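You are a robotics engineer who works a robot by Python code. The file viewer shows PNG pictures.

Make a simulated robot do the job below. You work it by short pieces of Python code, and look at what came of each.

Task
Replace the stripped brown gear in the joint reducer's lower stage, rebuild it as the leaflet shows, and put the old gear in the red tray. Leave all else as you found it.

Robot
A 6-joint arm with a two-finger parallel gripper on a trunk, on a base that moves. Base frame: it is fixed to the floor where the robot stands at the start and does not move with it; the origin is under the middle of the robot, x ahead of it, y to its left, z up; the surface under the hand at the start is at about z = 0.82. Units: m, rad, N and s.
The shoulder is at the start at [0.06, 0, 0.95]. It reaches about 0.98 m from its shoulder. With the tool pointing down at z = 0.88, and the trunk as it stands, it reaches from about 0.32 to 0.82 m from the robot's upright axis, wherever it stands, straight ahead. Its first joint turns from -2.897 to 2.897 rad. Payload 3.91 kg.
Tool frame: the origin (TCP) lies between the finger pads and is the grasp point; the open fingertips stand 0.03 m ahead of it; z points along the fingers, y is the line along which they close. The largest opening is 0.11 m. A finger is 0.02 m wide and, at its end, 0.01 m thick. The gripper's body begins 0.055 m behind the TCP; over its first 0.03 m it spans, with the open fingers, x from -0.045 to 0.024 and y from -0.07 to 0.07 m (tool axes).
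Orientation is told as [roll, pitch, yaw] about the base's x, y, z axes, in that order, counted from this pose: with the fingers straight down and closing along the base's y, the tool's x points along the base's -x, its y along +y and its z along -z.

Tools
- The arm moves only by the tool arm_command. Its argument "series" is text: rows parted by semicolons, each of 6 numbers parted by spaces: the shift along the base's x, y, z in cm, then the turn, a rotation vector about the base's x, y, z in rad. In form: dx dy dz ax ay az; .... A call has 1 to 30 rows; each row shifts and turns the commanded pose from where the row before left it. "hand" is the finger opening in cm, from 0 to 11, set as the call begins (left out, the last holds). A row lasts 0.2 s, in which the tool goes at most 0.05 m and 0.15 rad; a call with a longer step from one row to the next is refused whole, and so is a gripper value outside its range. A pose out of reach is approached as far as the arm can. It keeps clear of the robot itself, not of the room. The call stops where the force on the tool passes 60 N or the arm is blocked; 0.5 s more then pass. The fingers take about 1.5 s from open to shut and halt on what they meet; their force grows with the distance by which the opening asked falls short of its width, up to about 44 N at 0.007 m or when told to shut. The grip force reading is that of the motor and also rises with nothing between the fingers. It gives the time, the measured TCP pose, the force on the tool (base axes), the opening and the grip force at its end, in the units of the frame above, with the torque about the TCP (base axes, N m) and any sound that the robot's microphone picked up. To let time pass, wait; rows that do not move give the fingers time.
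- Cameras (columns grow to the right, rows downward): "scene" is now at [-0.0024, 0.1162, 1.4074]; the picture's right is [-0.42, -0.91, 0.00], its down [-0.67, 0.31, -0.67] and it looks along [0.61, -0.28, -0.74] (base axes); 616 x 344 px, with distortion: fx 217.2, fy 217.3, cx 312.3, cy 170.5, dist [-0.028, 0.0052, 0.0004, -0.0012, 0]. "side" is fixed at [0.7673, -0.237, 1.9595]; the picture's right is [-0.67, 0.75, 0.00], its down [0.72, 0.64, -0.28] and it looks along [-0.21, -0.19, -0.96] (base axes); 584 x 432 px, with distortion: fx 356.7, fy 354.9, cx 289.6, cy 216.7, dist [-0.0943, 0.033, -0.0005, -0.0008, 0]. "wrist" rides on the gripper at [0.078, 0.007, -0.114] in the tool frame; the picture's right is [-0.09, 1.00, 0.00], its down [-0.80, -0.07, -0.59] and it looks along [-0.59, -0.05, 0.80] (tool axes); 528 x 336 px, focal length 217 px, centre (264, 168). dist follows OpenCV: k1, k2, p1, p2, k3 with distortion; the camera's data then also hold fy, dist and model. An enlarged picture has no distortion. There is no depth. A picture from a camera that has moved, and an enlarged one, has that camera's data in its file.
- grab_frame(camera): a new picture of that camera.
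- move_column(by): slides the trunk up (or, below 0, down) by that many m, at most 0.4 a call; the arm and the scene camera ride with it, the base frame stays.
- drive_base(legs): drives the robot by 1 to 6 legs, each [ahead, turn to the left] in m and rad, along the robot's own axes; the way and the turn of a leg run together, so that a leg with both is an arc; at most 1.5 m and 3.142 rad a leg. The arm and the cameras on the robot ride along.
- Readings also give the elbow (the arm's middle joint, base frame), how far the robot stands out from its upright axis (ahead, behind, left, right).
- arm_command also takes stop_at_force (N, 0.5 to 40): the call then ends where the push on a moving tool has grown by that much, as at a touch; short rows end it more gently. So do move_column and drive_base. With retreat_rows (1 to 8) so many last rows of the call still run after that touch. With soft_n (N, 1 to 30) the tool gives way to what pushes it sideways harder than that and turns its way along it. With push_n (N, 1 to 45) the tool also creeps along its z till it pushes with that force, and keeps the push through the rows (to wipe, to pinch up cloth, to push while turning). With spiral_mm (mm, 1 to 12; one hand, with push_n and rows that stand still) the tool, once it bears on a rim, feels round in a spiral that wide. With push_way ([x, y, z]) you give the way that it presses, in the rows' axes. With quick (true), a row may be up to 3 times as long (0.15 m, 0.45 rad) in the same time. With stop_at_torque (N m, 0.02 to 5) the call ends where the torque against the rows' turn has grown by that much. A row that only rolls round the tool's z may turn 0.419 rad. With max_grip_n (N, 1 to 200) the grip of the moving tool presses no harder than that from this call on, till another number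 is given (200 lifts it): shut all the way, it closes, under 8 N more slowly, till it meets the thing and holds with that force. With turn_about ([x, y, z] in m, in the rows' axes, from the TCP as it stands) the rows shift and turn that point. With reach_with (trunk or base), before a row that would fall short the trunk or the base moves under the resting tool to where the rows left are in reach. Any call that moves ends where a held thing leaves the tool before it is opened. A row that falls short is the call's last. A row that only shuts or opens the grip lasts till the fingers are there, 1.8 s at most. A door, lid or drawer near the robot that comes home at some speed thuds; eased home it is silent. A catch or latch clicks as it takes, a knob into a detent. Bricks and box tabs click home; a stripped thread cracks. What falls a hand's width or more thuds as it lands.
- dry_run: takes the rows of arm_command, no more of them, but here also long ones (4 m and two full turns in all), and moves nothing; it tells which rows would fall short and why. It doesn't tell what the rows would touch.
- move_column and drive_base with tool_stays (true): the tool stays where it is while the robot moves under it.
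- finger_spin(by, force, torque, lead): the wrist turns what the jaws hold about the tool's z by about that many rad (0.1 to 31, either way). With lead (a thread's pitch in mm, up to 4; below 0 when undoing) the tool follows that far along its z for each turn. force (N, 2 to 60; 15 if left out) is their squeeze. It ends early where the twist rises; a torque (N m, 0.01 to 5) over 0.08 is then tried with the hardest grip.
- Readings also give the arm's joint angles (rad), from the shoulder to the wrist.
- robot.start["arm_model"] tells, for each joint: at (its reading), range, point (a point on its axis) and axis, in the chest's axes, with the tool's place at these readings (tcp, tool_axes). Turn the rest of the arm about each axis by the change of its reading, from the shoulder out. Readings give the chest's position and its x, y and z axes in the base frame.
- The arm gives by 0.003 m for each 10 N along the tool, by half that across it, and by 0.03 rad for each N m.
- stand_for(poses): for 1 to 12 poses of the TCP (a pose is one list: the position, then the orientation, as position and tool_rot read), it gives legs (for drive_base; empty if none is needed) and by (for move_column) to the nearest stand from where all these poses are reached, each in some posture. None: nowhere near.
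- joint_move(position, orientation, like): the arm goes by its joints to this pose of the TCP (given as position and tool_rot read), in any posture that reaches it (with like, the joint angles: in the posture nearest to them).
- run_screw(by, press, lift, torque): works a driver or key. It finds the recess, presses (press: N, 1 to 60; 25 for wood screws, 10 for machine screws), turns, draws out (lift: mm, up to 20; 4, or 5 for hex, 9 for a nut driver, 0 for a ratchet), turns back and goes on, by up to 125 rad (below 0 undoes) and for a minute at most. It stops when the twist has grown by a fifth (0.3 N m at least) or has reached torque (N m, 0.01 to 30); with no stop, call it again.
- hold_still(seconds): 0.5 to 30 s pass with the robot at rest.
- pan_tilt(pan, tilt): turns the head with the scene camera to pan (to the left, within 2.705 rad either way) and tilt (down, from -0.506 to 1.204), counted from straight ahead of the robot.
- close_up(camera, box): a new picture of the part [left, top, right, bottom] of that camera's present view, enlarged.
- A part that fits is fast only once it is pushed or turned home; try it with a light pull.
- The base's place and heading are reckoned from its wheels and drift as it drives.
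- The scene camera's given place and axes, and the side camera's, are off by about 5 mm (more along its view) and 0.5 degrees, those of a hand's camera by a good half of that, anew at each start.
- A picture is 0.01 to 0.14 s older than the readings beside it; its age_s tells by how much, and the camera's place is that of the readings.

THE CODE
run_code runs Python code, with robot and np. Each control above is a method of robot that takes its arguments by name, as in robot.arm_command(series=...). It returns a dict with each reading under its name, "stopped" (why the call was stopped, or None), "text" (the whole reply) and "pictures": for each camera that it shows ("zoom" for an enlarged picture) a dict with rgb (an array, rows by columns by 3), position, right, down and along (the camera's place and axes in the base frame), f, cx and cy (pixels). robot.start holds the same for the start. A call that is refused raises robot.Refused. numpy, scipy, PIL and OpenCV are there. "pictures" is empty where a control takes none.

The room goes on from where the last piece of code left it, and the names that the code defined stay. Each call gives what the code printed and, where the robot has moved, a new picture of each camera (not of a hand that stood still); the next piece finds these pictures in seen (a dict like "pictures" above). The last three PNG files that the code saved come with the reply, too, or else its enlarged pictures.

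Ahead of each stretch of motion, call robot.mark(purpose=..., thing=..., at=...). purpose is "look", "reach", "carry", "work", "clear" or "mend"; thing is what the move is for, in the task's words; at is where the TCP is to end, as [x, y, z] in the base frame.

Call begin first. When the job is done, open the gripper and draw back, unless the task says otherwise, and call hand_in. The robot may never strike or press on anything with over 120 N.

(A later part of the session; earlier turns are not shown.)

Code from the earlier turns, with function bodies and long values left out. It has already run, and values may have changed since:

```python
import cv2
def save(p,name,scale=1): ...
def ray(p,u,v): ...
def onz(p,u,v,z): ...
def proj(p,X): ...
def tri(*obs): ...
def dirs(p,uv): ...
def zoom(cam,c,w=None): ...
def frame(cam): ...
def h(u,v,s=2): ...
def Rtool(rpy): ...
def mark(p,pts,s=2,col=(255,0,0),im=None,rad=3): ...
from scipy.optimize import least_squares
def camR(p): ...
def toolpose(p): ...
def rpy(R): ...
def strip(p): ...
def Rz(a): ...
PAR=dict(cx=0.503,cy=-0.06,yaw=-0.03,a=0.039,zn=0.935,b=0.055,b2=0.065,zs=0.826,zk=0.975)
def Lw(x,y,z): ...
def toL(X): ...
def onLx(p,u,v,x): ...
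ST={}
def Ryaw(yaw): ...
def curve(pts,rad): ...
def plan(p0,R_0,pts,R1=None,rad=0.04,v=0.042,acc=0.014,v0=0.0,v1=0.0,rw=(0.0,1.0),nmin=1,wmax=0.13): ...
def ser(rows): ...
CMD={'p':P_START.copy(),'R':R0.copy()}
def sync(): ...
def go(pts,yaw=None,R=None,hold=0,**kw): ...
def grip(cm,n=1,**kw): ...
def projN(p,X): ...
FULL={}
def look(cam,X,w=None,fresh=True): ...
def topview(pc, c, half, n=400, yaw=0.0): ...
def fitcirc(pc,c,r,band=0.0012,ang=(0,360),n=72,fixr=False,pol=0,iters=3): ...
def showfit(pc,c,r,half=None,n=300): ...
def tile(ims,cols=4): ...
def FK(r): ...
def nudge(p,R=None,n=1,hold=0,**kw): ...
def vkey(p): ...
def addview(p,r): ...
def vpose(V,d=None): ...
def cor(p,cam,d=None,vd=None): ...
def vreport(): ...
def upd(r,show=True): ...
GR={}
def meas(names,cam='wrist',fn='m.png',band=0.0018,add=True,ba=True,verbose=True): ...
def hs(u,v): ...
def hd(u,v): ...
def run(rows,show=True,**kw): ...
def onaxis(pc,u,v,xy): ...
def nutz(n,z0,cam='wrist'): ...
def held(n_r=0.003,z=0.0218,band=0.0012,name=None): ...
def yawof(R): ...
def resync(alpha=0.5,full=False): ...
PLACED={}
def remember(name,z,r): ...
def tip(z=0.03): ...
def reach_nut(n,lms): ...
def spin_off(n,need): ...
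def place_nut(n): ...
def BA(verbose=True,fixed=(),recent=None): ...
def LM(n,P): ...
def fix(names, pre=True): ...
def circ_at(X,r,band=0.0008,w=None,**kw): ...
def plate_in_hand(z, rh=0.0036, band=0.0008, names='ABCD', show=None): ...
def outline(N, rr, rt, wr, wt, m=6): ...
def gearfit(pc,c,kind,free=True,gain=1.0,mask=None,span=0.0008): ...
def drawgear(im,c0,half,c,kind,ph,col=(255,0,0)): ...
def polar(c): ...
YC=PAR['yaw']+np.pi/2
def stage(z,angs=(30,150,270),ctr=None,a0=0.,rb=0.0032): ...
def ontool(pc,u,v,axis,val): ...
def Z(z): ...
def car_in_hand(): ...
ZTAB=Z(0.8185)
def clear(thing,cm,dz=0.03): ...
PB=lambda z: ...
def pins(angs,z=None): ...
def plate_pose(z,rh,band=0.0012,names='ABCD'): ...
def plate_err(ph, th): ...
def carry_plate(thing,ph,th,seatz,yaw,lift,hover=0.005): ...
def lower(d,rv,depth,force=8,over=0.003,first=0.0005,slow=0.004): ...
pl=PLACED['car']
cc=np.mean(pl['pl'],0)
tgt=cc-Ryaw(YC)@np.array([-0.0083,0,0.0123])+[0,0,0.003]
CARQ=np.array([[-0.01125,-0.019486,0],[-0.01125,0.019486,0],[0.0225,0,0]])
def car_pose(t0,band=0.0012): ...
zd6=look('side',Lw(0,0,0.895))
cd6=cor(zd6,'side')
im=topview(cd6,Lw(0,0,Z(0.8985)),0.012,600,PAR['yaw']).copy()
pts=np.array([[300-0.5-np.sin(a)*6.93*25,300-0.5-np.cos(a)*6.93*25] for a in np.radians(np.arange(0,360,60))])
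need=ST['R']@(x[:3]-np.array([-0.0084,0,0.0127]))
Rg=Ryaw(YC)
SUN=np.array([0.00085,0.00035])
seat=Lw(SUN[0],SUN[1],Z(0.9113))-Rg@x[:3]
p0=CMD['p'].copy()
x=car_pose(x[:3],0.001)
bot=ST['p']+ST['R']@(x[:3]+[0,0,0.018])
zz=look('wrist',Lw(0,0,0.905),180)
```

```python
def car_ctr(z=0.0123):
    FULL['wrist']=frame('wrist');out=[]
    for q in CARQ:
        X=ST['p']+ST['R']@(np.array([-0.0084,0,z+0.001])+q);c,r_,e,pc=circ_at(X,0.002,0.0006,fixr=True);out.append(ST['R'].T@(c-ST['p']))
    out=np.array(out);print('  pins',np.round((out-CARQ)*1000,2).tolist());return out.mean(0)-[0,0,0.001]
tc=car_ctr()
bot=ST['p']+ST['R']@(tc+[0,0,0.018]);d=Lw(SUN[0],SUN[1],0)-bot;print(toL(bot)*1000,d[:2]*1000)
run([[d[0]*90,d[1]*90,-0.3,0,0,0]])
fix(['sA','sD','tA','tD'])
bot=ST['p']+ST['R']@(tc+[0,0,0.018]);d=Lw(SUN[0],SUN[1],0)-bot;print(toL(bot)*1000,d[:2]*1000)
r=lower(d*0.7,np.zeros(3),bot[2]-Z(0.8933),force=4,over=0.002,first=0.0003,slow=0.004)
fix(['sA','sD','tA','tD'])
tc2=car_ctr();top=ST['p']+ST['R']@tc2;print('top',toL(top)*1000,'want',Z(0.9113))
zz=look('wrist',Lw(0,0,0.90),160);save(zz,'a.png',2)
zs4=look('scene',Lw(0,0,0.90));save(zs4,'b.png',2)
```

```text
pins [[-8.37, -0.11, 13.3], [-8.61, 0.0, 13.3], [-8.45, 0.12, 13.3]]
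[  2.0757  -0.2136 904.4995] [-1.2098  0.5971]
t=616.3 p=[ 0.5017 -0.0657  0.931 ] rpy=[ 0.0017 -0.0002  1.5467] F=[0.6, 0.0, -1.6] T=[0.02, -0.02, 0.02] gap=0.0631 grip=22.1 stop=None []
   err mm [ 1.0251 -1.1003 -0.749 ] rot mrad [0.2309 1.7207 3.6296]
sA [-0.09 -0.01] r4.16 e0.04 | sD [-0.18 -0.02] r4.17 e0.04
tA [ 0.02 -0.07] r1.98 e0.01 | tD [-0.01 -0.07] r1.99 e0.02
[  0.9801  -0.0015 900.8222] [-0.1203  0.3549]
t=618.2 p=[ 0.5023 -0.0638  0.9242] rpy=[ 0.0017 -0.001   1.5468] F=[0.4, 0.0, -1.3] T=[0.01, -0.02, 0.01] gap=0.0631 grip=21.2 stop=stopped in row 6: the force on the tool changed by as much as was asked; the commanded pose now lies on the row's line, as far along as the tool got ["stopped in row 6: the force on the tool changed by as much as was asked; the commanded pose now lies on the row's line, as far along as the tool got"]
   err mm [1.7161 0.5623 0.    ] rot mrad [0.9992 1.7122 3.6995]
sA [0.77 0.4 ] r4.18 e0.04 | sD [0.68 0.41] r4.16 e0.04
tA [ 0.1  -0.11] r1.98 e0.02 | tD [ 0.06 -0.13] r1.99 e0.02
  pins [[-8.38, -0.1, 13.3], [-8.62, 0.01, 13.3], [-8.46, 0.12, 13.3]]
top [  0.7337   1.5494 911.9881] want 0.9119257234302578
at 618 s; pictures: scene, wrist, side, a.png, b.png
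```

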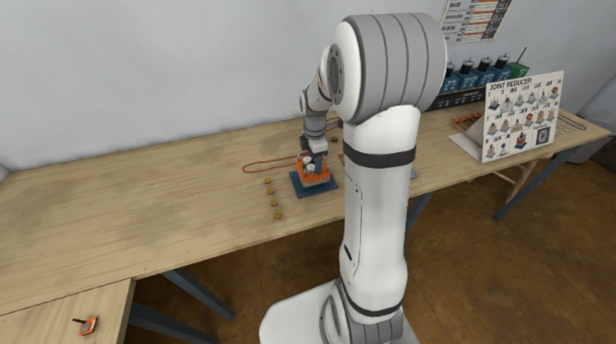

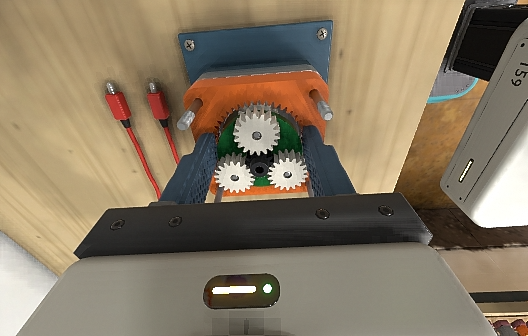

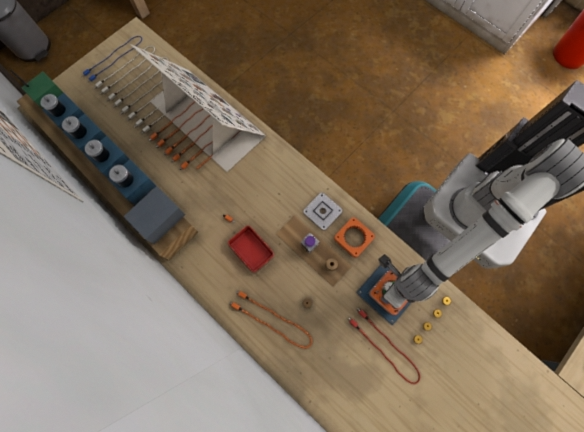

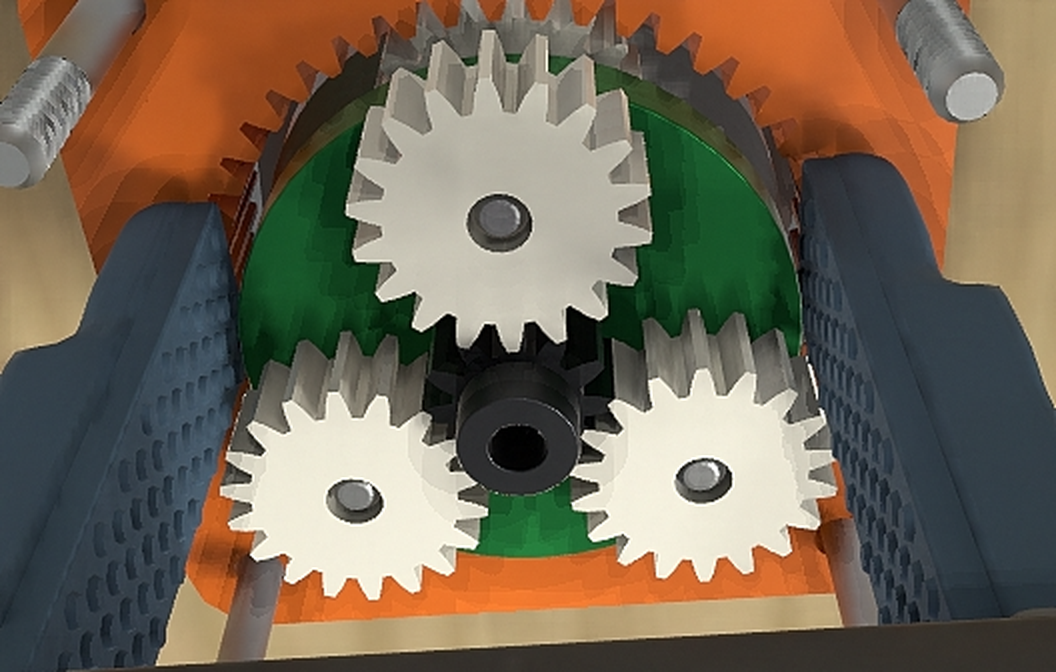

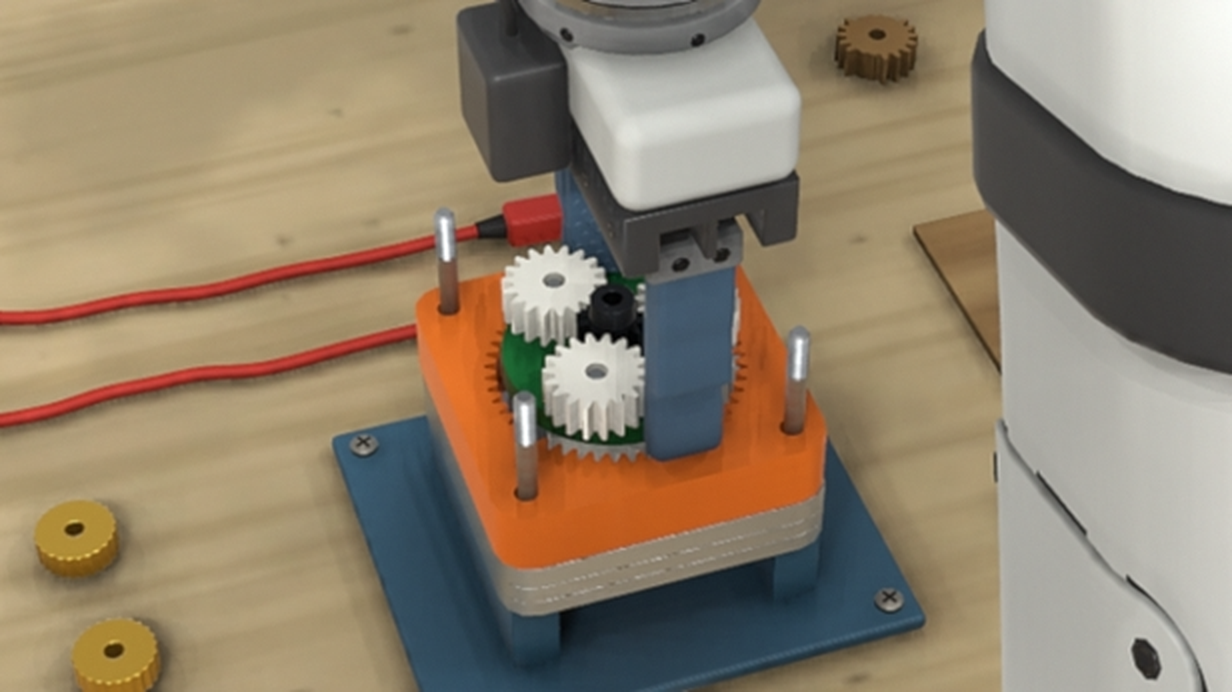

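```python
robot.mark(purpose="work",thing="green carrier with its planets",at=(ST['p']+np.r_[(Lw(0,0,0)-top)[:2],0]).tolist())
d=Lw(0,0,0)-top
run([[d[0]*45,d[1]*45,0,0,0,0]]*2,stop_at_force=4)
fix(['sA','sD','tA','tD'])
tc2=car_ctr();top=ST['p']+ST['R']@tc2;print('top',toL(top)*1000,'want',Z(0.9113))
c,r_,e,pc=circ_at(np.r_[top[:2],Z(0.9183)],0.003,0.001);print('black sun bore',toL(c)*1000,r_,e)
```

```text
t=619.0 p=[ 0.5002 -0.065   0.9237] rpy=[ 0.0008 -0.0005  1.5468] F=[0.5, -0.3, -1.5] T=[0.0, -0.05, 0.01] gap=0.0631 grip=22.3 stop=None []
   err mm [ 0.3255  0.7353 -0.4318] rot mrad [0.5375 0.7813 3.7122]
sA [-0.16 -0.44] r4.16 e0.04 | sD [-0.35 -0.43] r4.17 e0.04
tA [-0.02 -0.06] r1.98 e0.02 | tD [-0.08 -0.04] r1.99 e0.02
  pins [[-8.38, -0.11, 13.3], [-8.62, 0.0, 13.3], [-8.45, 0.11, 13.3]]
top [ -0.3574   1.0182 911.7283] want 0.9119091150051675
black sun bore [ -0.3704   0.8196 918.9091] 0.002998604375384378 5.390141973203393e-05
at 619 s; pictures: scene, wrist, side, 822_zoom.png, 823_zoom.png, 824_zoom.png
```

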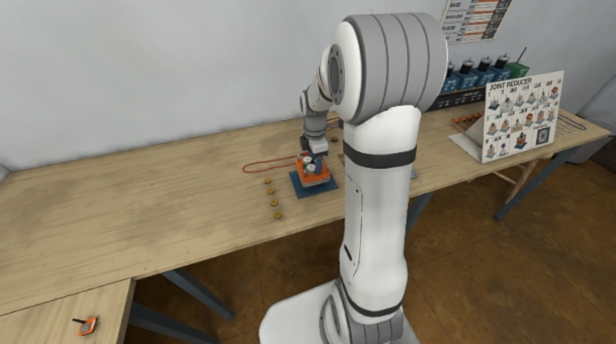

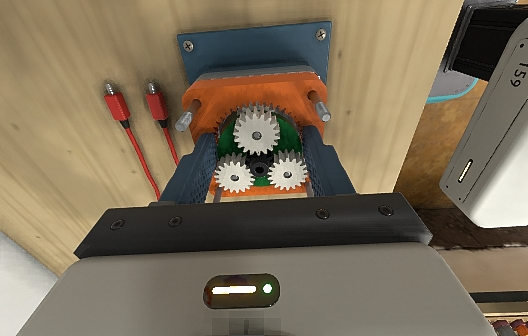

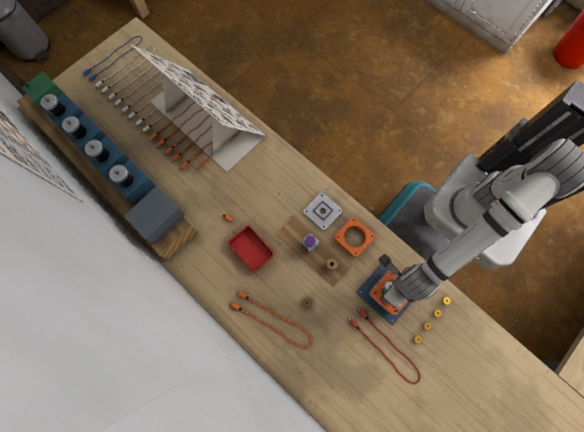

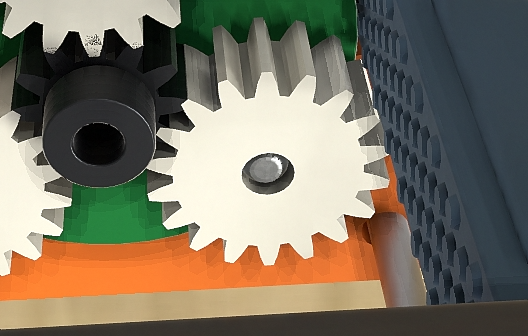

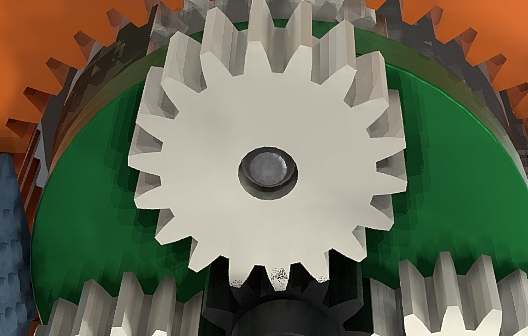

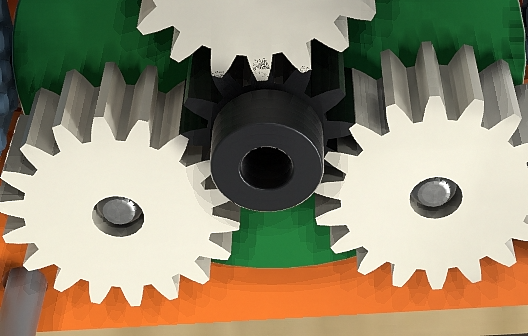

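```python
d=Lw(0,0,0)-top
run([[d[0]*30,d[1]*45,0,0,0,0]]*2,stop_at_force=4)
fix(['sA','sD','tA','tD'])
tc2=car_ctr();top=ST['p']+ST['R']@tc2;print('top',toL(top)*1000,'want',Z(0.9113))
c,r_,e,pc=circ_at(np.r_[top[:2],Z(0.9183)],0.003,0.001);print('black sun bore',toL(c)*1000,r_,e)
save(showfit(pc,c,r_,0.012),'a.png')
```

```text
t=619.5 p=[ 0.5004 -0.0659  0.9241] rpy=[ 0.0008 -0.0012  1.5469] F=[0.3, 0.5, -0.6] T=[0.02, -0.01, 0.0] gap=0.0631 grip=21.8 stop=None []
   err mm [ 0.2872  0.7191 -0.02  ] rot mrad [1.19   0.7594 3.8703]
sA [ 0.01 -0.13] r4.17 e0.04 | sD [-0.02 -0.12] r4.17 e0.04
tA [-0.05 -0.15] r1.98 e0.02 | tD [-0.03 -0.15] r1.99 e0.02
  pins [[-8.37, -0.11, 13.3], [-8.6, 0.0, 13.3], [-8.45, 0.11, 13.3]]
top [ -0.3821  -0.105  911.9003] want 0.9118967346147746
black sun bore [ -0.3778  -0.1628 918.8967] 0.0030021470527088795 5.6720442921460914e-05
at 620 s; pictures: scene, wrist, side, a.png
```

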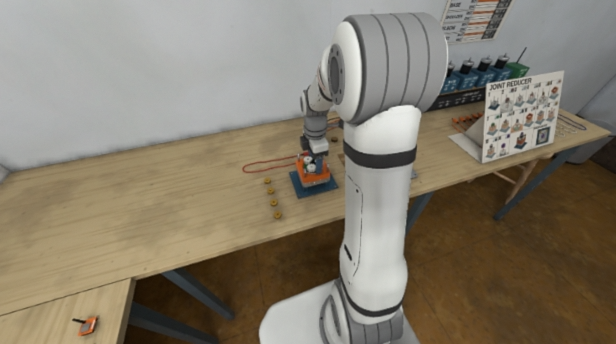

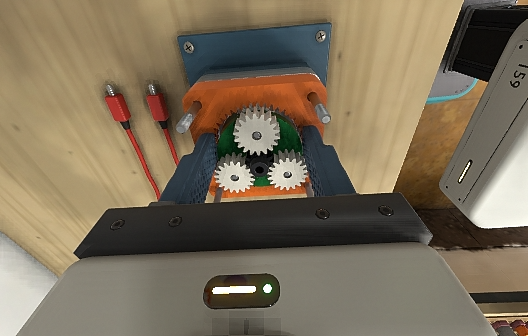

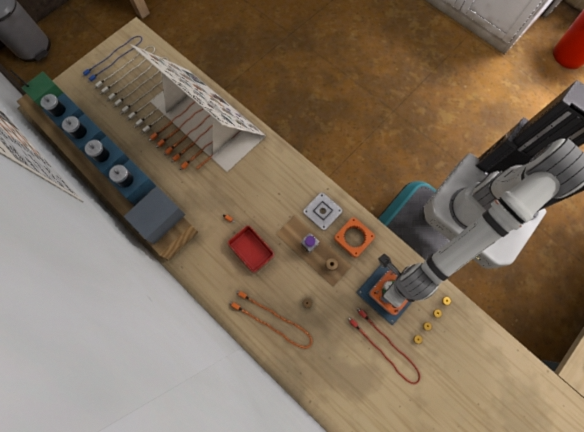

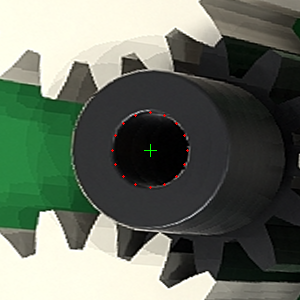

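```python
robot.mark(purpose="clear",thing="green carrier with its planets",at=(ST['p']+[0,0,0.05]).tolist())
grip(7.6,show=False)
fix(['sA','sD','tA','tD']);P=stage(Z(0.9113));print(toL(P.mean(0))*1000)
pl=PLACED['ring2'];tgt=pl['p']+pl['R']@np.array([pl['ct'][0],pl['ct'][1],0])
robot.mark(purpose="reach",thing="upper ring",at=tgt.tolist())
resync(0.4);p0=CMD['p'].copy()
go([[p0[0],p0[1],0.985],[tgt[0],tgt[1],0.985],tgt],rad=[0.018,0.06],yaw=YC,hand=11)
ph=plate_pose(ST['p'][2]-(ZTAB+0.021),0.00335,band=0.0022)
zs4=look('scene',Lw(0,0,0.90));save(zs4,'b.png',2)
```

```text
sA [-0.28  0.06] r4.18 e0.04 | sD [-0.15  0.11] r4.18 e0.04
tA [-0.1   0.15] r1.99 e0.02 | tD [-0.04  0.17] r2.00 e0.03
   pl 30 [-0.47 -0.5 ] 3.21 0.02
   pl 150 [-0.66 -0.49] 3.21 0.02
   pl 270 [-0.57 -0.39] 3.21 0.02
[ -0.5535  -0.4785 911.9163]
t=623.2 p=[ 0.4286 -0.2503  0.8561] rpy=[0.0015 0.0002 1.5381] F=[0.0, -1.1, 0.5] T=[0.0, 0.0, -0.03] gap=0.1097 grip=0.0 stop=None []
   err mm [-0.9686  0.7841 -0.2736] rot mrad [-0.1811  1.5496 -4.9403]
  plate in hand [-0.11 -1.2  15.45] rot mrad [ 1.7 -0.  -3.5] rms 0.04
at 623 s; pictures: scene, wrist, side, b.png
```

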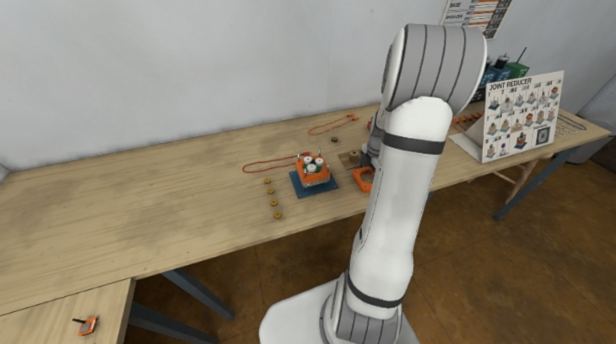

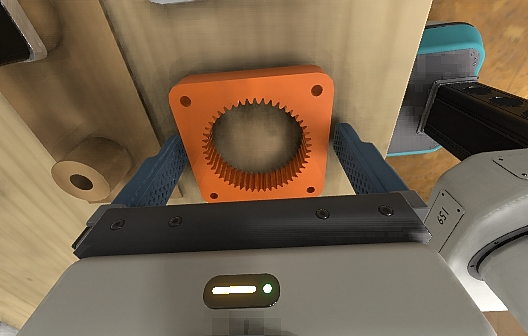

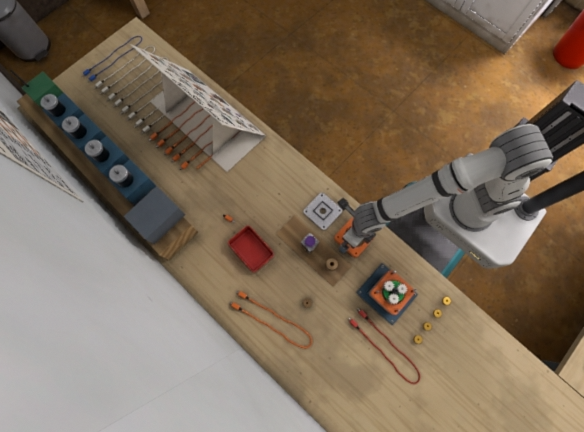

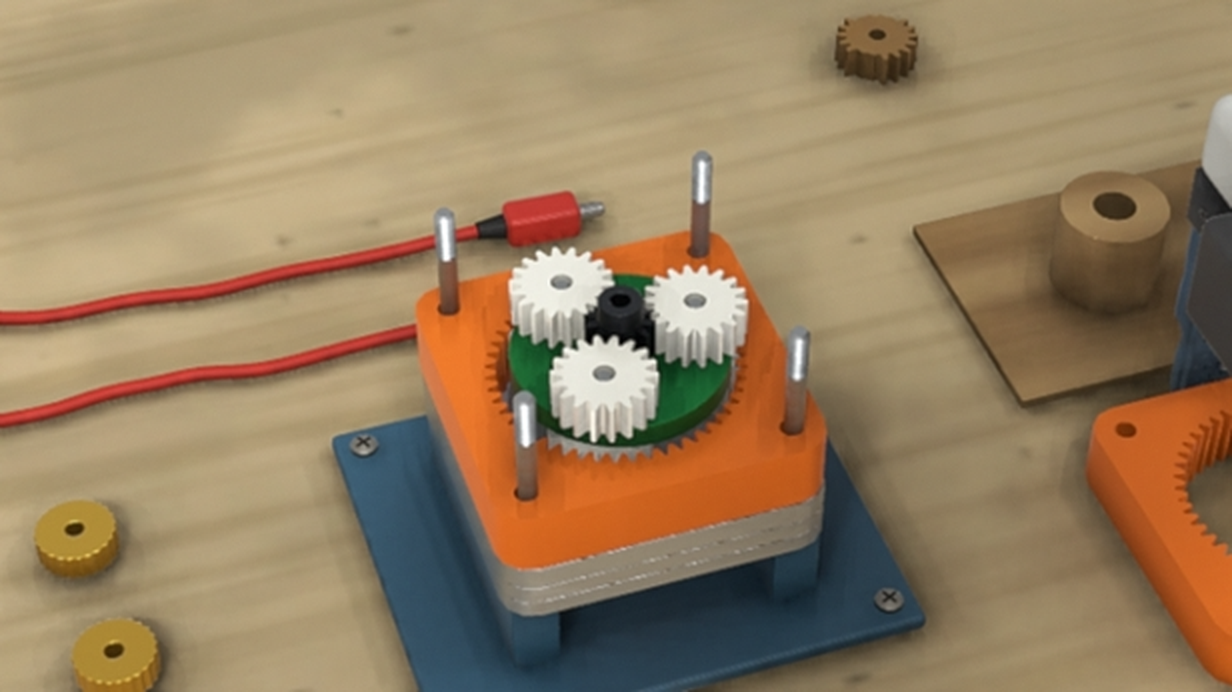

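```python
need=ST['R']@np.array([0,ph[0][1],0])
run([np.r_[need*80,0,0,0]]+[np.zeros(6)]*4,hand=0,max_grip_n=30)
ph=plate_pose(ph[0][2],0.00335,band=0.0015)
carry_plate("upper ring",ph,0.021,Z(0.8915),YC,0.018)
fix(['sA','sD'])
ph=plate_pose(ph[0][2],0.00335)
d,rv,bot=plate_err(ph,0.021)
P=stage(Z(0.9113),angs=(30,150))
zs3=look('scene',Lw(0,0,0.92));save(zs3,'b.png',2)
```

```text
t=624.9 p=[ 0.4294 -0.2502  0.8559] rpy=[0.0027 0.0008 1.5478] F=[-0.8, 0.0, 2.4] T=[-0.01, -0.02, -0.02] gap=0.0973 grip=29.1 stop=None ['mean force: [-0.2, 0.12, 1.03]']
   err mm [-1.1002  0.9057 -0.4594] rot mrad [-0.7324  2.7127  4.6902]
  plate in hand [-0.33  0.03 15.57] rot mrad [ 1.4 -0.3  5.5] rms 0.04
t=627.6 p=[ 0.5002 -0.0574  0.9714] rpy=[ 0.0014 -0.0006  1.5467] F=[-0.8, 0.1, -1.3] T=[0.01, -0.01, 0.03] gap=0.0973 grip=29.2 stop=None []
   err mm [-0.7817  0.0394 -0.3386] rot mrad [ 0.8812  0.0279 -1.8711]
sA [0.48 0.13] r4.17 e0.04 | sD [0.66 0.08] r4.17 e0.04
  plate in hand [-0.32  0.04 15.57] rot mrad [ 1.2 -0.3  5.5] rms 0.05
  bottom z 0.9347 need mm [1.28 0.02 0.  ] turn mrad [-0.9 -0.4  2.1]
   pl 30 [-0.42 -0.46] 3.21 0.02
   pl 150 [-0.67 -0.42] 3.21 0.02
at 628 s; pictures: scene, wrist, side, b.png
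```

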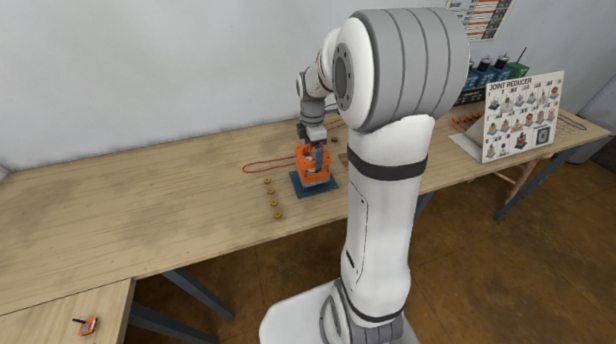

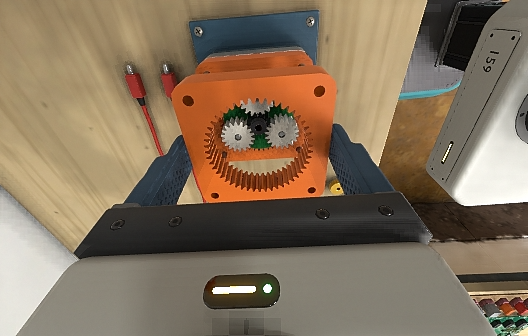

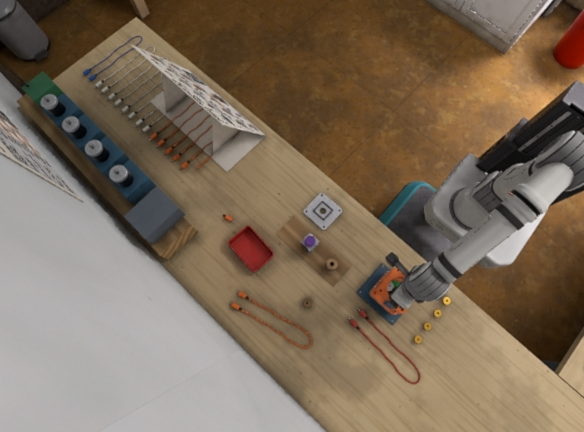

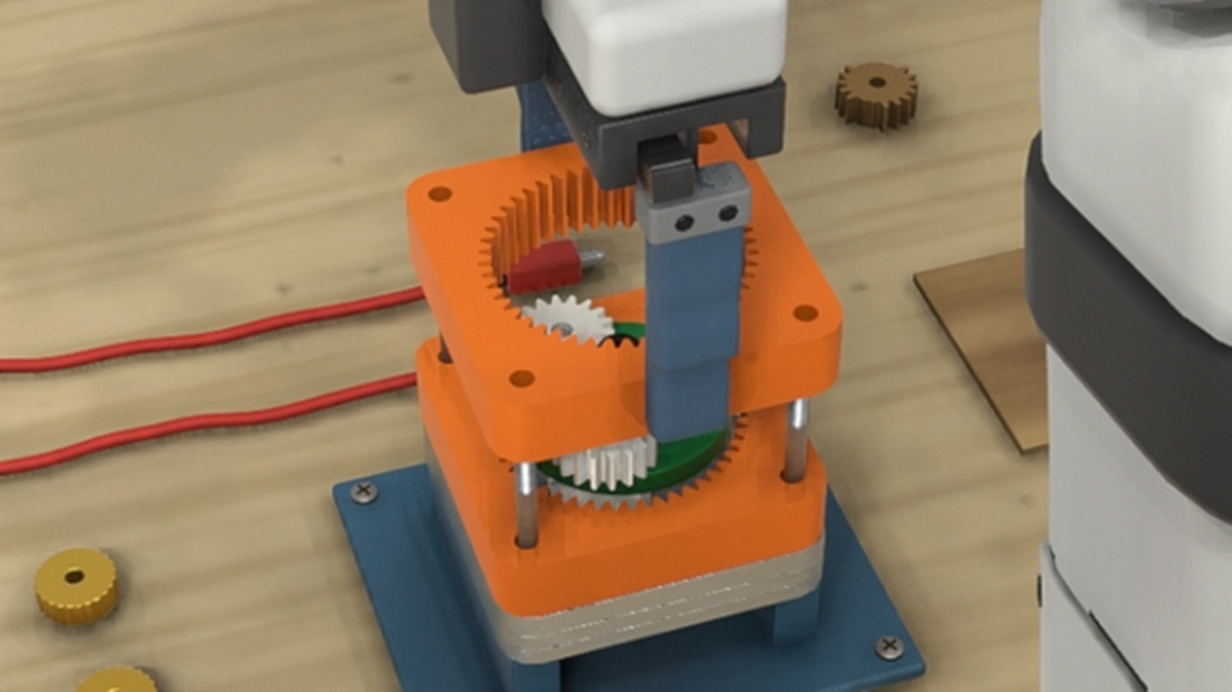

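```python
r=lower(d+[-0.0002,-0.0002,0],rv*0.7,bot[2]-Z(0.8915),force=7,slow=0.006)
fix(['sA','sD','tA','tD'])
d,rv,bot=plate_err(ph,0.021);print('seat',Z(0.8915))
zs3=look('scene',Lw(0,0,0.90));save(zs3,'b.png',2)
zz=look('wrist',Lw(0,0,0.91),170);save(zz,'a.png',2)
```

```text
t=631.2 p=[ 0.5013 -0.0575  0.9291] rpy=[ 0.0025 -0.0004  1.549 ] F=[-3.0, 0.1, 0.6] T=[0.02, 0.04, 0.07] gap=0.0973 grip=28.6 stop=stopped in row 14: the force on the tool changed by as much as was asked; the commanded pose now lies on the row's line, as far along as the tool got ["stopped in row 14: the force on the tool changed by as much as was asked; the commanded pose now lies on the row's line, as far along as the tool got"]
   err mm [-0.8391  0.1889  0.    ] rot mrad [ 1.2743  1.4467 -1.1006]
sA [-0.34  0.35] r4.17 e0.04 | sD [-0.28  0.37] r4.17 e0.04
tA [-0.02  0.02] r1.98 e0.02 | tD [0.09 0.04] r2.03 e0.05
  bottom z 0.8923 need mm [-0.46  0.29  0.  ] turn mrad [-0.5 -1.1 -0.1]
seat 0.8921335800016534
at 631 s; pictures: scene, wrist, side, b.png, a.png
```

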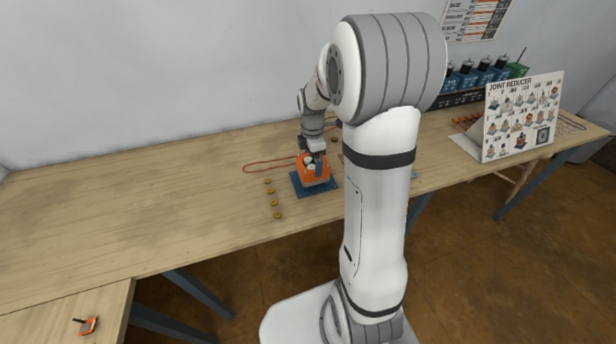

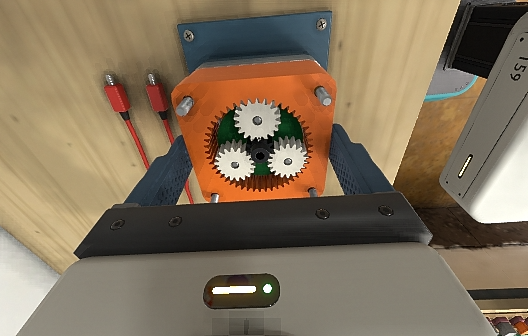

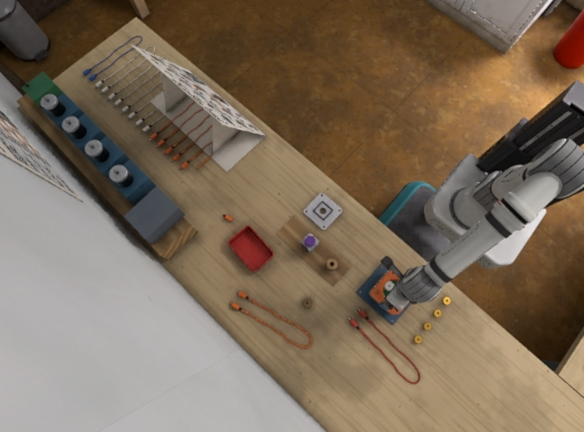

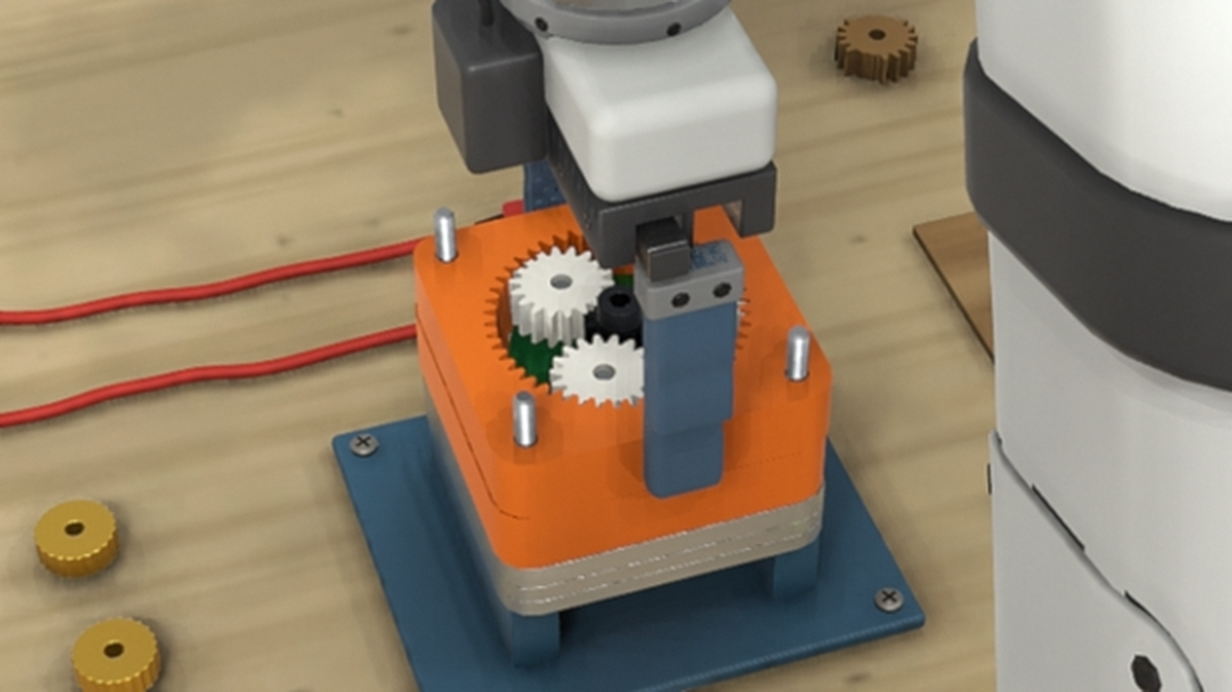

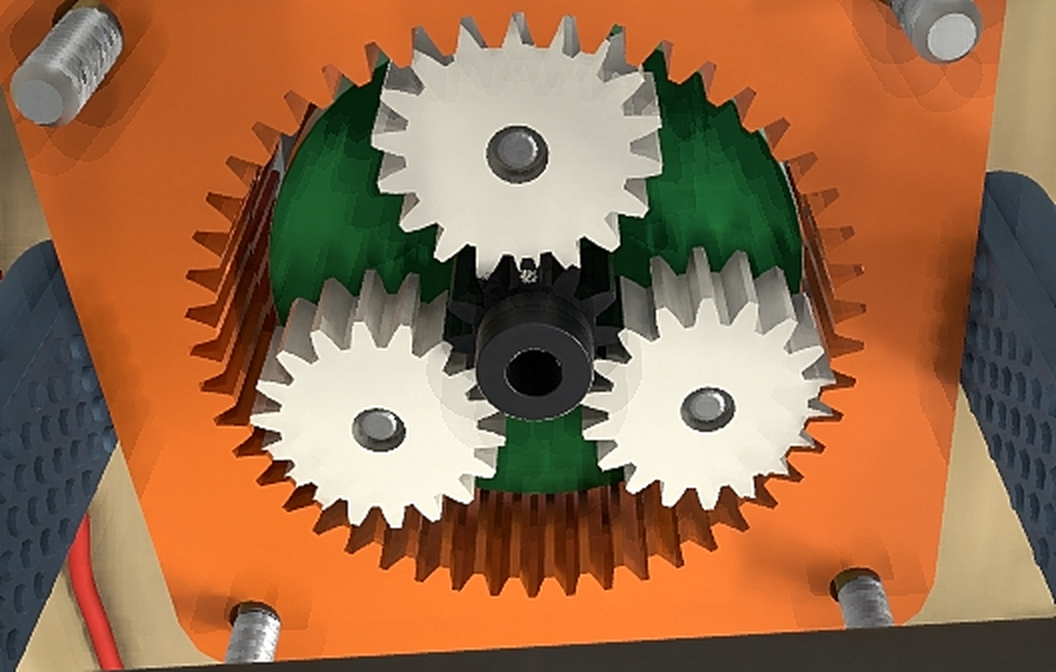

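```python
robot.mark(purpose="clear",thing="upper ring",at=(ST['p']+[0,0,0.05]).tolist())
grip(11,show=False)
fix(['sA','sD','tA','tD'])
c,r_,e,pc=circ_at(Lw(0,0,Z(0.9183)),0.003,0.0012);print('black sun bore',toL(c)*1000,r_,e);SUN2=toL(c)
c,ph_,s=gearfit(cor(look('wrist',Lw(0,0,0.912),170),'wrist'),Lw(0,0,Z(0.9125)),'ringgap');print('ring2',toL(c)*1000,ph_,s)
pl=PLACED['lid'];tgt=pl['p']+pl['R']@np.array([pl['ct'][0],pl['ct'][1],0])+[0,0,0.0025]
robot.mark(purpose="reach",thing="lid",at=tgt.tolist())
resync(0.4);p0=CMD['p'].copy()
go([[p0[0],p0[1],0.982],[tgt[0],tgt[1],0.982],tgt],rad=[0.03,0.06],yaw=YC,hand=11)
ph=plate_pose(ST['p'][2]-(ZTAB+0.008),0.0035,band=0.0022)
```

```text
sA [-0.34  0.29] r4.17 e0.04 | sD [-0.29  0.32] r4.17 e0.04
tA [0.03 0.01] r1.98 e0.02 | tD [0.07 0.03] r2.02 e0.06
black sun bore [ -0.4842  -0.4923 918.949 ] 0.0030018768728706795 4.750570351422603e-05
ring2 [  0.5338  -0.2441 913.149 ] 3.7356427215654944 0.5705584586372667
t=635.7 p=[ 0.4281 -0.385   0.8535] rpy=[-0.0025  0.0018  1.5408] F=[-0.4, -0.5, 0.2] T=[0.0, 0.0, -0.01] gap=0.1097 grip=0.0 stop=None []
   err mm [-0.8322  0.2804  0.0185] rot mrad [-1.8674 -2.491  -2.2298]
  plate in hand [-0.01 -0.16 26.51] rot mrad [-2.3  2.4 -6.4] rms 0.21
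at 636 s; pictures: scene, wrist, side, 911_zoom.png, 912_zoom.png, 913_zoom.png
```

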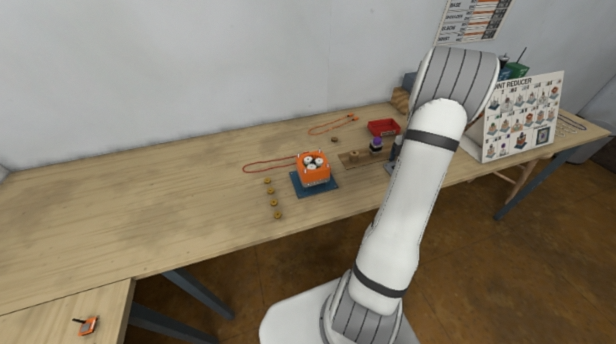

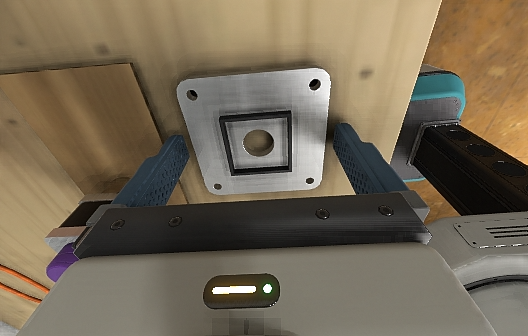

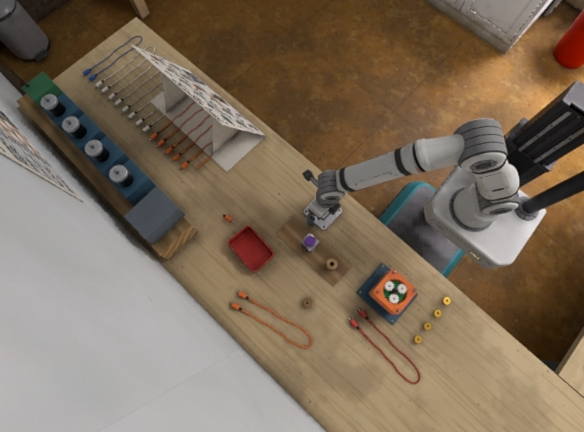

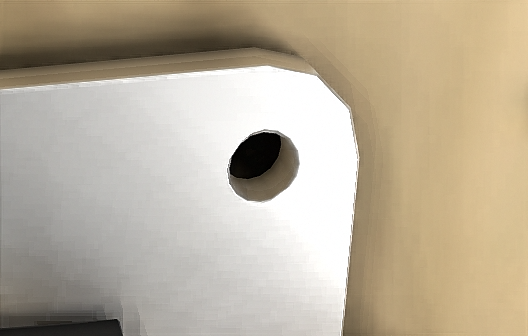

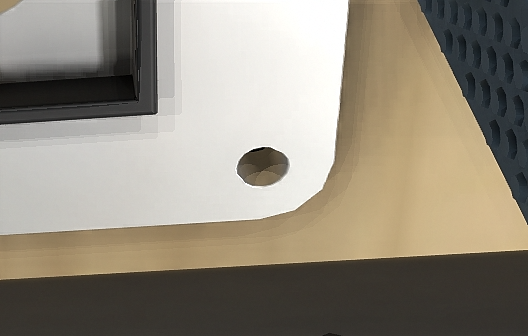

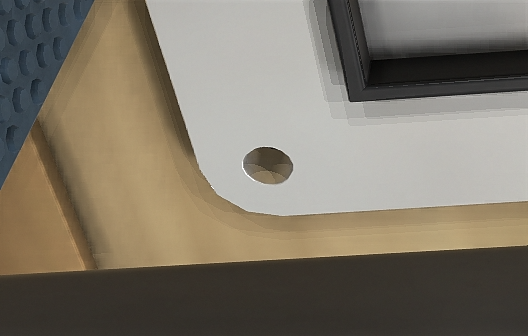

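```python
run([[0,0,-0.23,0,0,0.004]],show=False)
ph=plate_pose(0.0243,0.0035,band=0.0018)
assert ph[0][2]<0.0256
grip(0,n=3,max_grip_n=30)
ph=plate_pose(ph[0][2],0.0035,band=0.0015)
carry_plate("lid",ph,0.008,Z(0.9125),YC,0.018)
fix(['sA','sD'])
ph=plate_pose(ph[0][2],0.0035)
d,rv,bot=plate_err(ph,0.008)
zs3=look('scene',Lw(0,0,0.92));save(zs3,'b.png',2)
```

```text
plate in hand [ 0.06  0.22 24.36] rot mrad [-2.5  2.3 -6.4] rms 0.13
t=637.8 p=[ 0.4287 -0.3855  0.8517] rpy=[-0.002   0.0005  1.5509] F=[-0.9, -0.1, -0.1] T=[0.02, -0.06, 0.0] gap=0.0973 grip=29.3 stop=None ['mean force: [-0.13, -0.05, 0.63]']
   err mm [-0.316  -0.1867  0.5164] rot mrad [-0.5834 -2.0326  3.836 ]
  plate in hand [ 0.13  0.08 24.3 ] rot mrad [-2.2  2.2  2.7] rms 0.1
t=641.0 p=[ 0.5012 -0.0555  0.9667] rpy=[-0.0024 -0.0032  1.5407] F=[0.0, -0.4, -1.8] T=[0.0, -0.03, 0.02] gap=0.0973 grip=28.9 stop=None []
   err mm [ 0.1771  1.5734 -0.8278] rot mrad [ 1.0311 -0.2209 -5.0787]
sA [-0.21  0.12] r4.15 e0.04 | sD [-0.24  0.14] r4.16 e0.05
  plate in hand [ 0.15  0.06 24.34] rot mrad [-2.7  1.2  2.5] rms 0.19
  bottom z 0.9344 need mm [-0.39 -1.48  0.  ] turn mrad [-1.9 -0.1  5.1]
at 641 s; pictures: scene, wrist, side, b.png
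```

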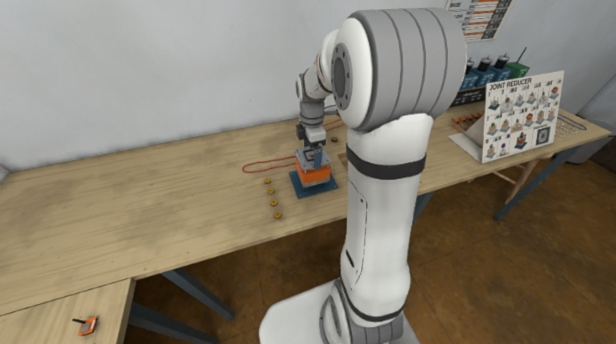

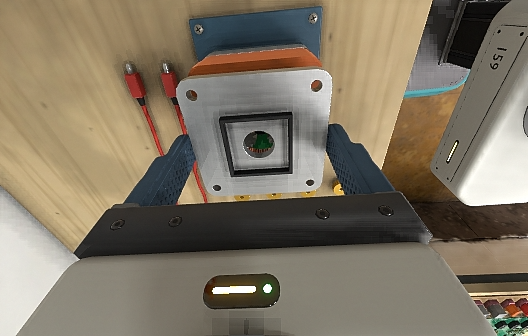

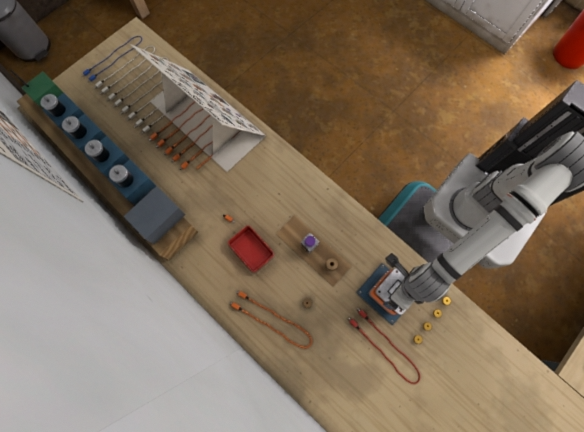

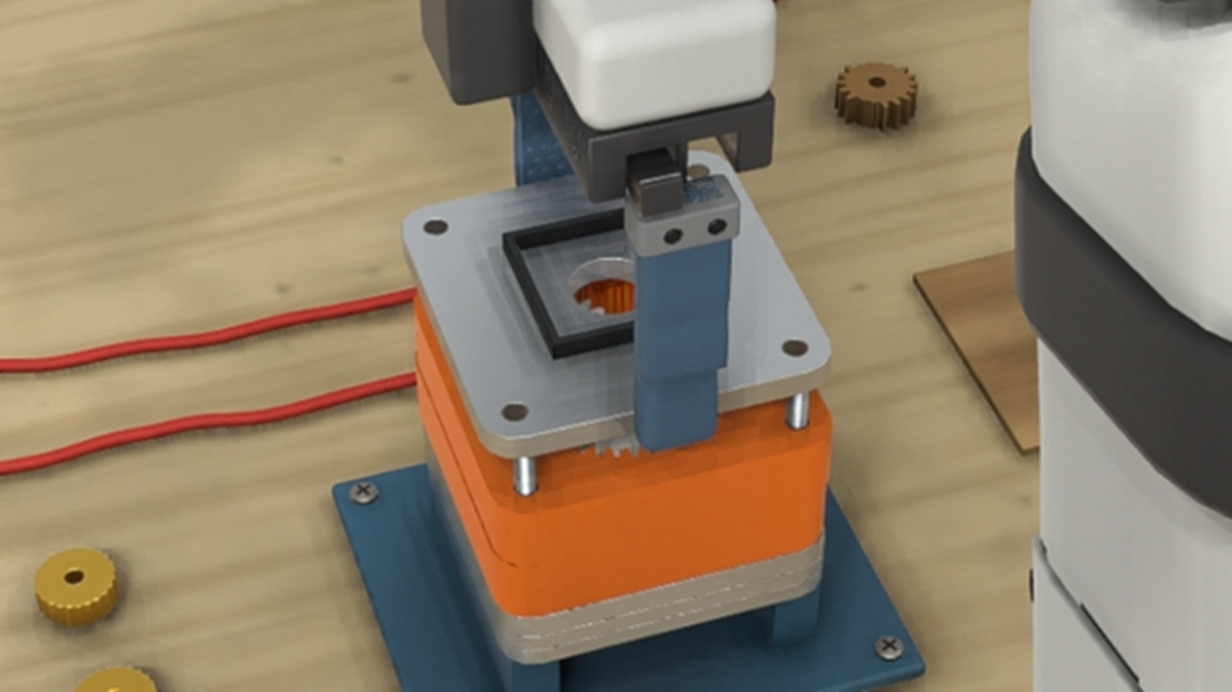

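```python
AIM=np.array([-0.0002,-0.0002,0])
run([np.r_[(d+AIM)[:2]*100*0.85,-0.2,rv*0.6]])
fix(['sA','sD'])
d,rv,bot=plate_err(ph,0.008)
r=lower((d+AIM)*0.7,np.zeros(3),bot[2]-Z(0.9125),force=7,slow=0.006,first=0.0003)
fix(['sA','sD','tA','tD','tB','tC'])
d,rv,bot=plate_err(ph,0.008);print('seat',Z(0.9125))
c,r_,e,pc=circ_at(Lw(0,0,Z(0.9205)),0.0115,0.0012);print('lid hole',toL(c)*1000,r_,e)
c,r_,e,pc=circ_at(Lw(0,0,Z(0.9183)),0.003,0.0012);print('black sun bore',toL(c)*1000,r_,e)
zs3=look('scene',Lw(0,0,0.90));save(zs3,'b.png',2)
zz=look('wrist',Lw(0,0,0.92),190);save(zz,'a.png',2)
```

```text
t=641.7 p=[ 0.501  -0.0579  0.9643] rpy=[-0.0033 -0.003   1.5502] F=[1.1, 0.1, -2.2] T=[0.0, -0.01, -0.01] gap=0.0973 grip=29.4 stop=None []
   err mm [ 0.4953  0.5648 -1.2745] rot mrad [ 1.9522 -0.9915  1.381 ]
sA [ 0.12 -0.07] r4.15 e0.04 | sD [0.05 0.02] r4.17 e0.03
  bottom z 0.932 need mm [0.02 0.83 0.  ] turn mrad [-1.7  0.6 -4.2]
t=643.2 p=[ 0.5016 -0.0576  0.9613] rpy=[-0.0034 -0.0066  1.5459] F=[0.2, 2.5, -2.4] T=[0.1, 0.0, -0.12] gap=0.0973 grip=29.5 stop=stopped in row 5: the force on the tool changed by as much as was asked; the commanded pose now lies on the row's line, as far along as the tool got ["stopped in row 5: the force on the tool changed by as much as was asked; the commanded pose now lies on the row's line, as far along as the tool got"]
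   err mm [1.2591 0.4088 0.    ] rot mrad [ 5.5501 -1.2319 -2.8969]
sA [0.39 0.17] r4.16 e0.03 | sD [0.31 0.1 ] r4.16 e0.04
tA [ 0.1 -0. ] r1.97 e0.02 | tD(BAD) [0.19 0.05] r1.79 e0.10 | tB(BAD) [-0.12  0.02] r2.33 e0.19 | tC(BAD) [0.09 0.45] r2.18 e0.26
  bottom z 0.9291 need mm [-0.31  0.59  0.  ] turn mrad [-5.3  0.9 -0.2]
seat 0.9131492410925819
lid hole [ -0.4083  -0.7481 921.1492] 0.011772192379179742 0.0002703432141848419
black sun bore [ -0.4389  -0.3419 918.9492] 0.0028839547480572253 0.00011313838605298498
at 643 s; pictures: scene, wrist, side, b.png, a.png
```

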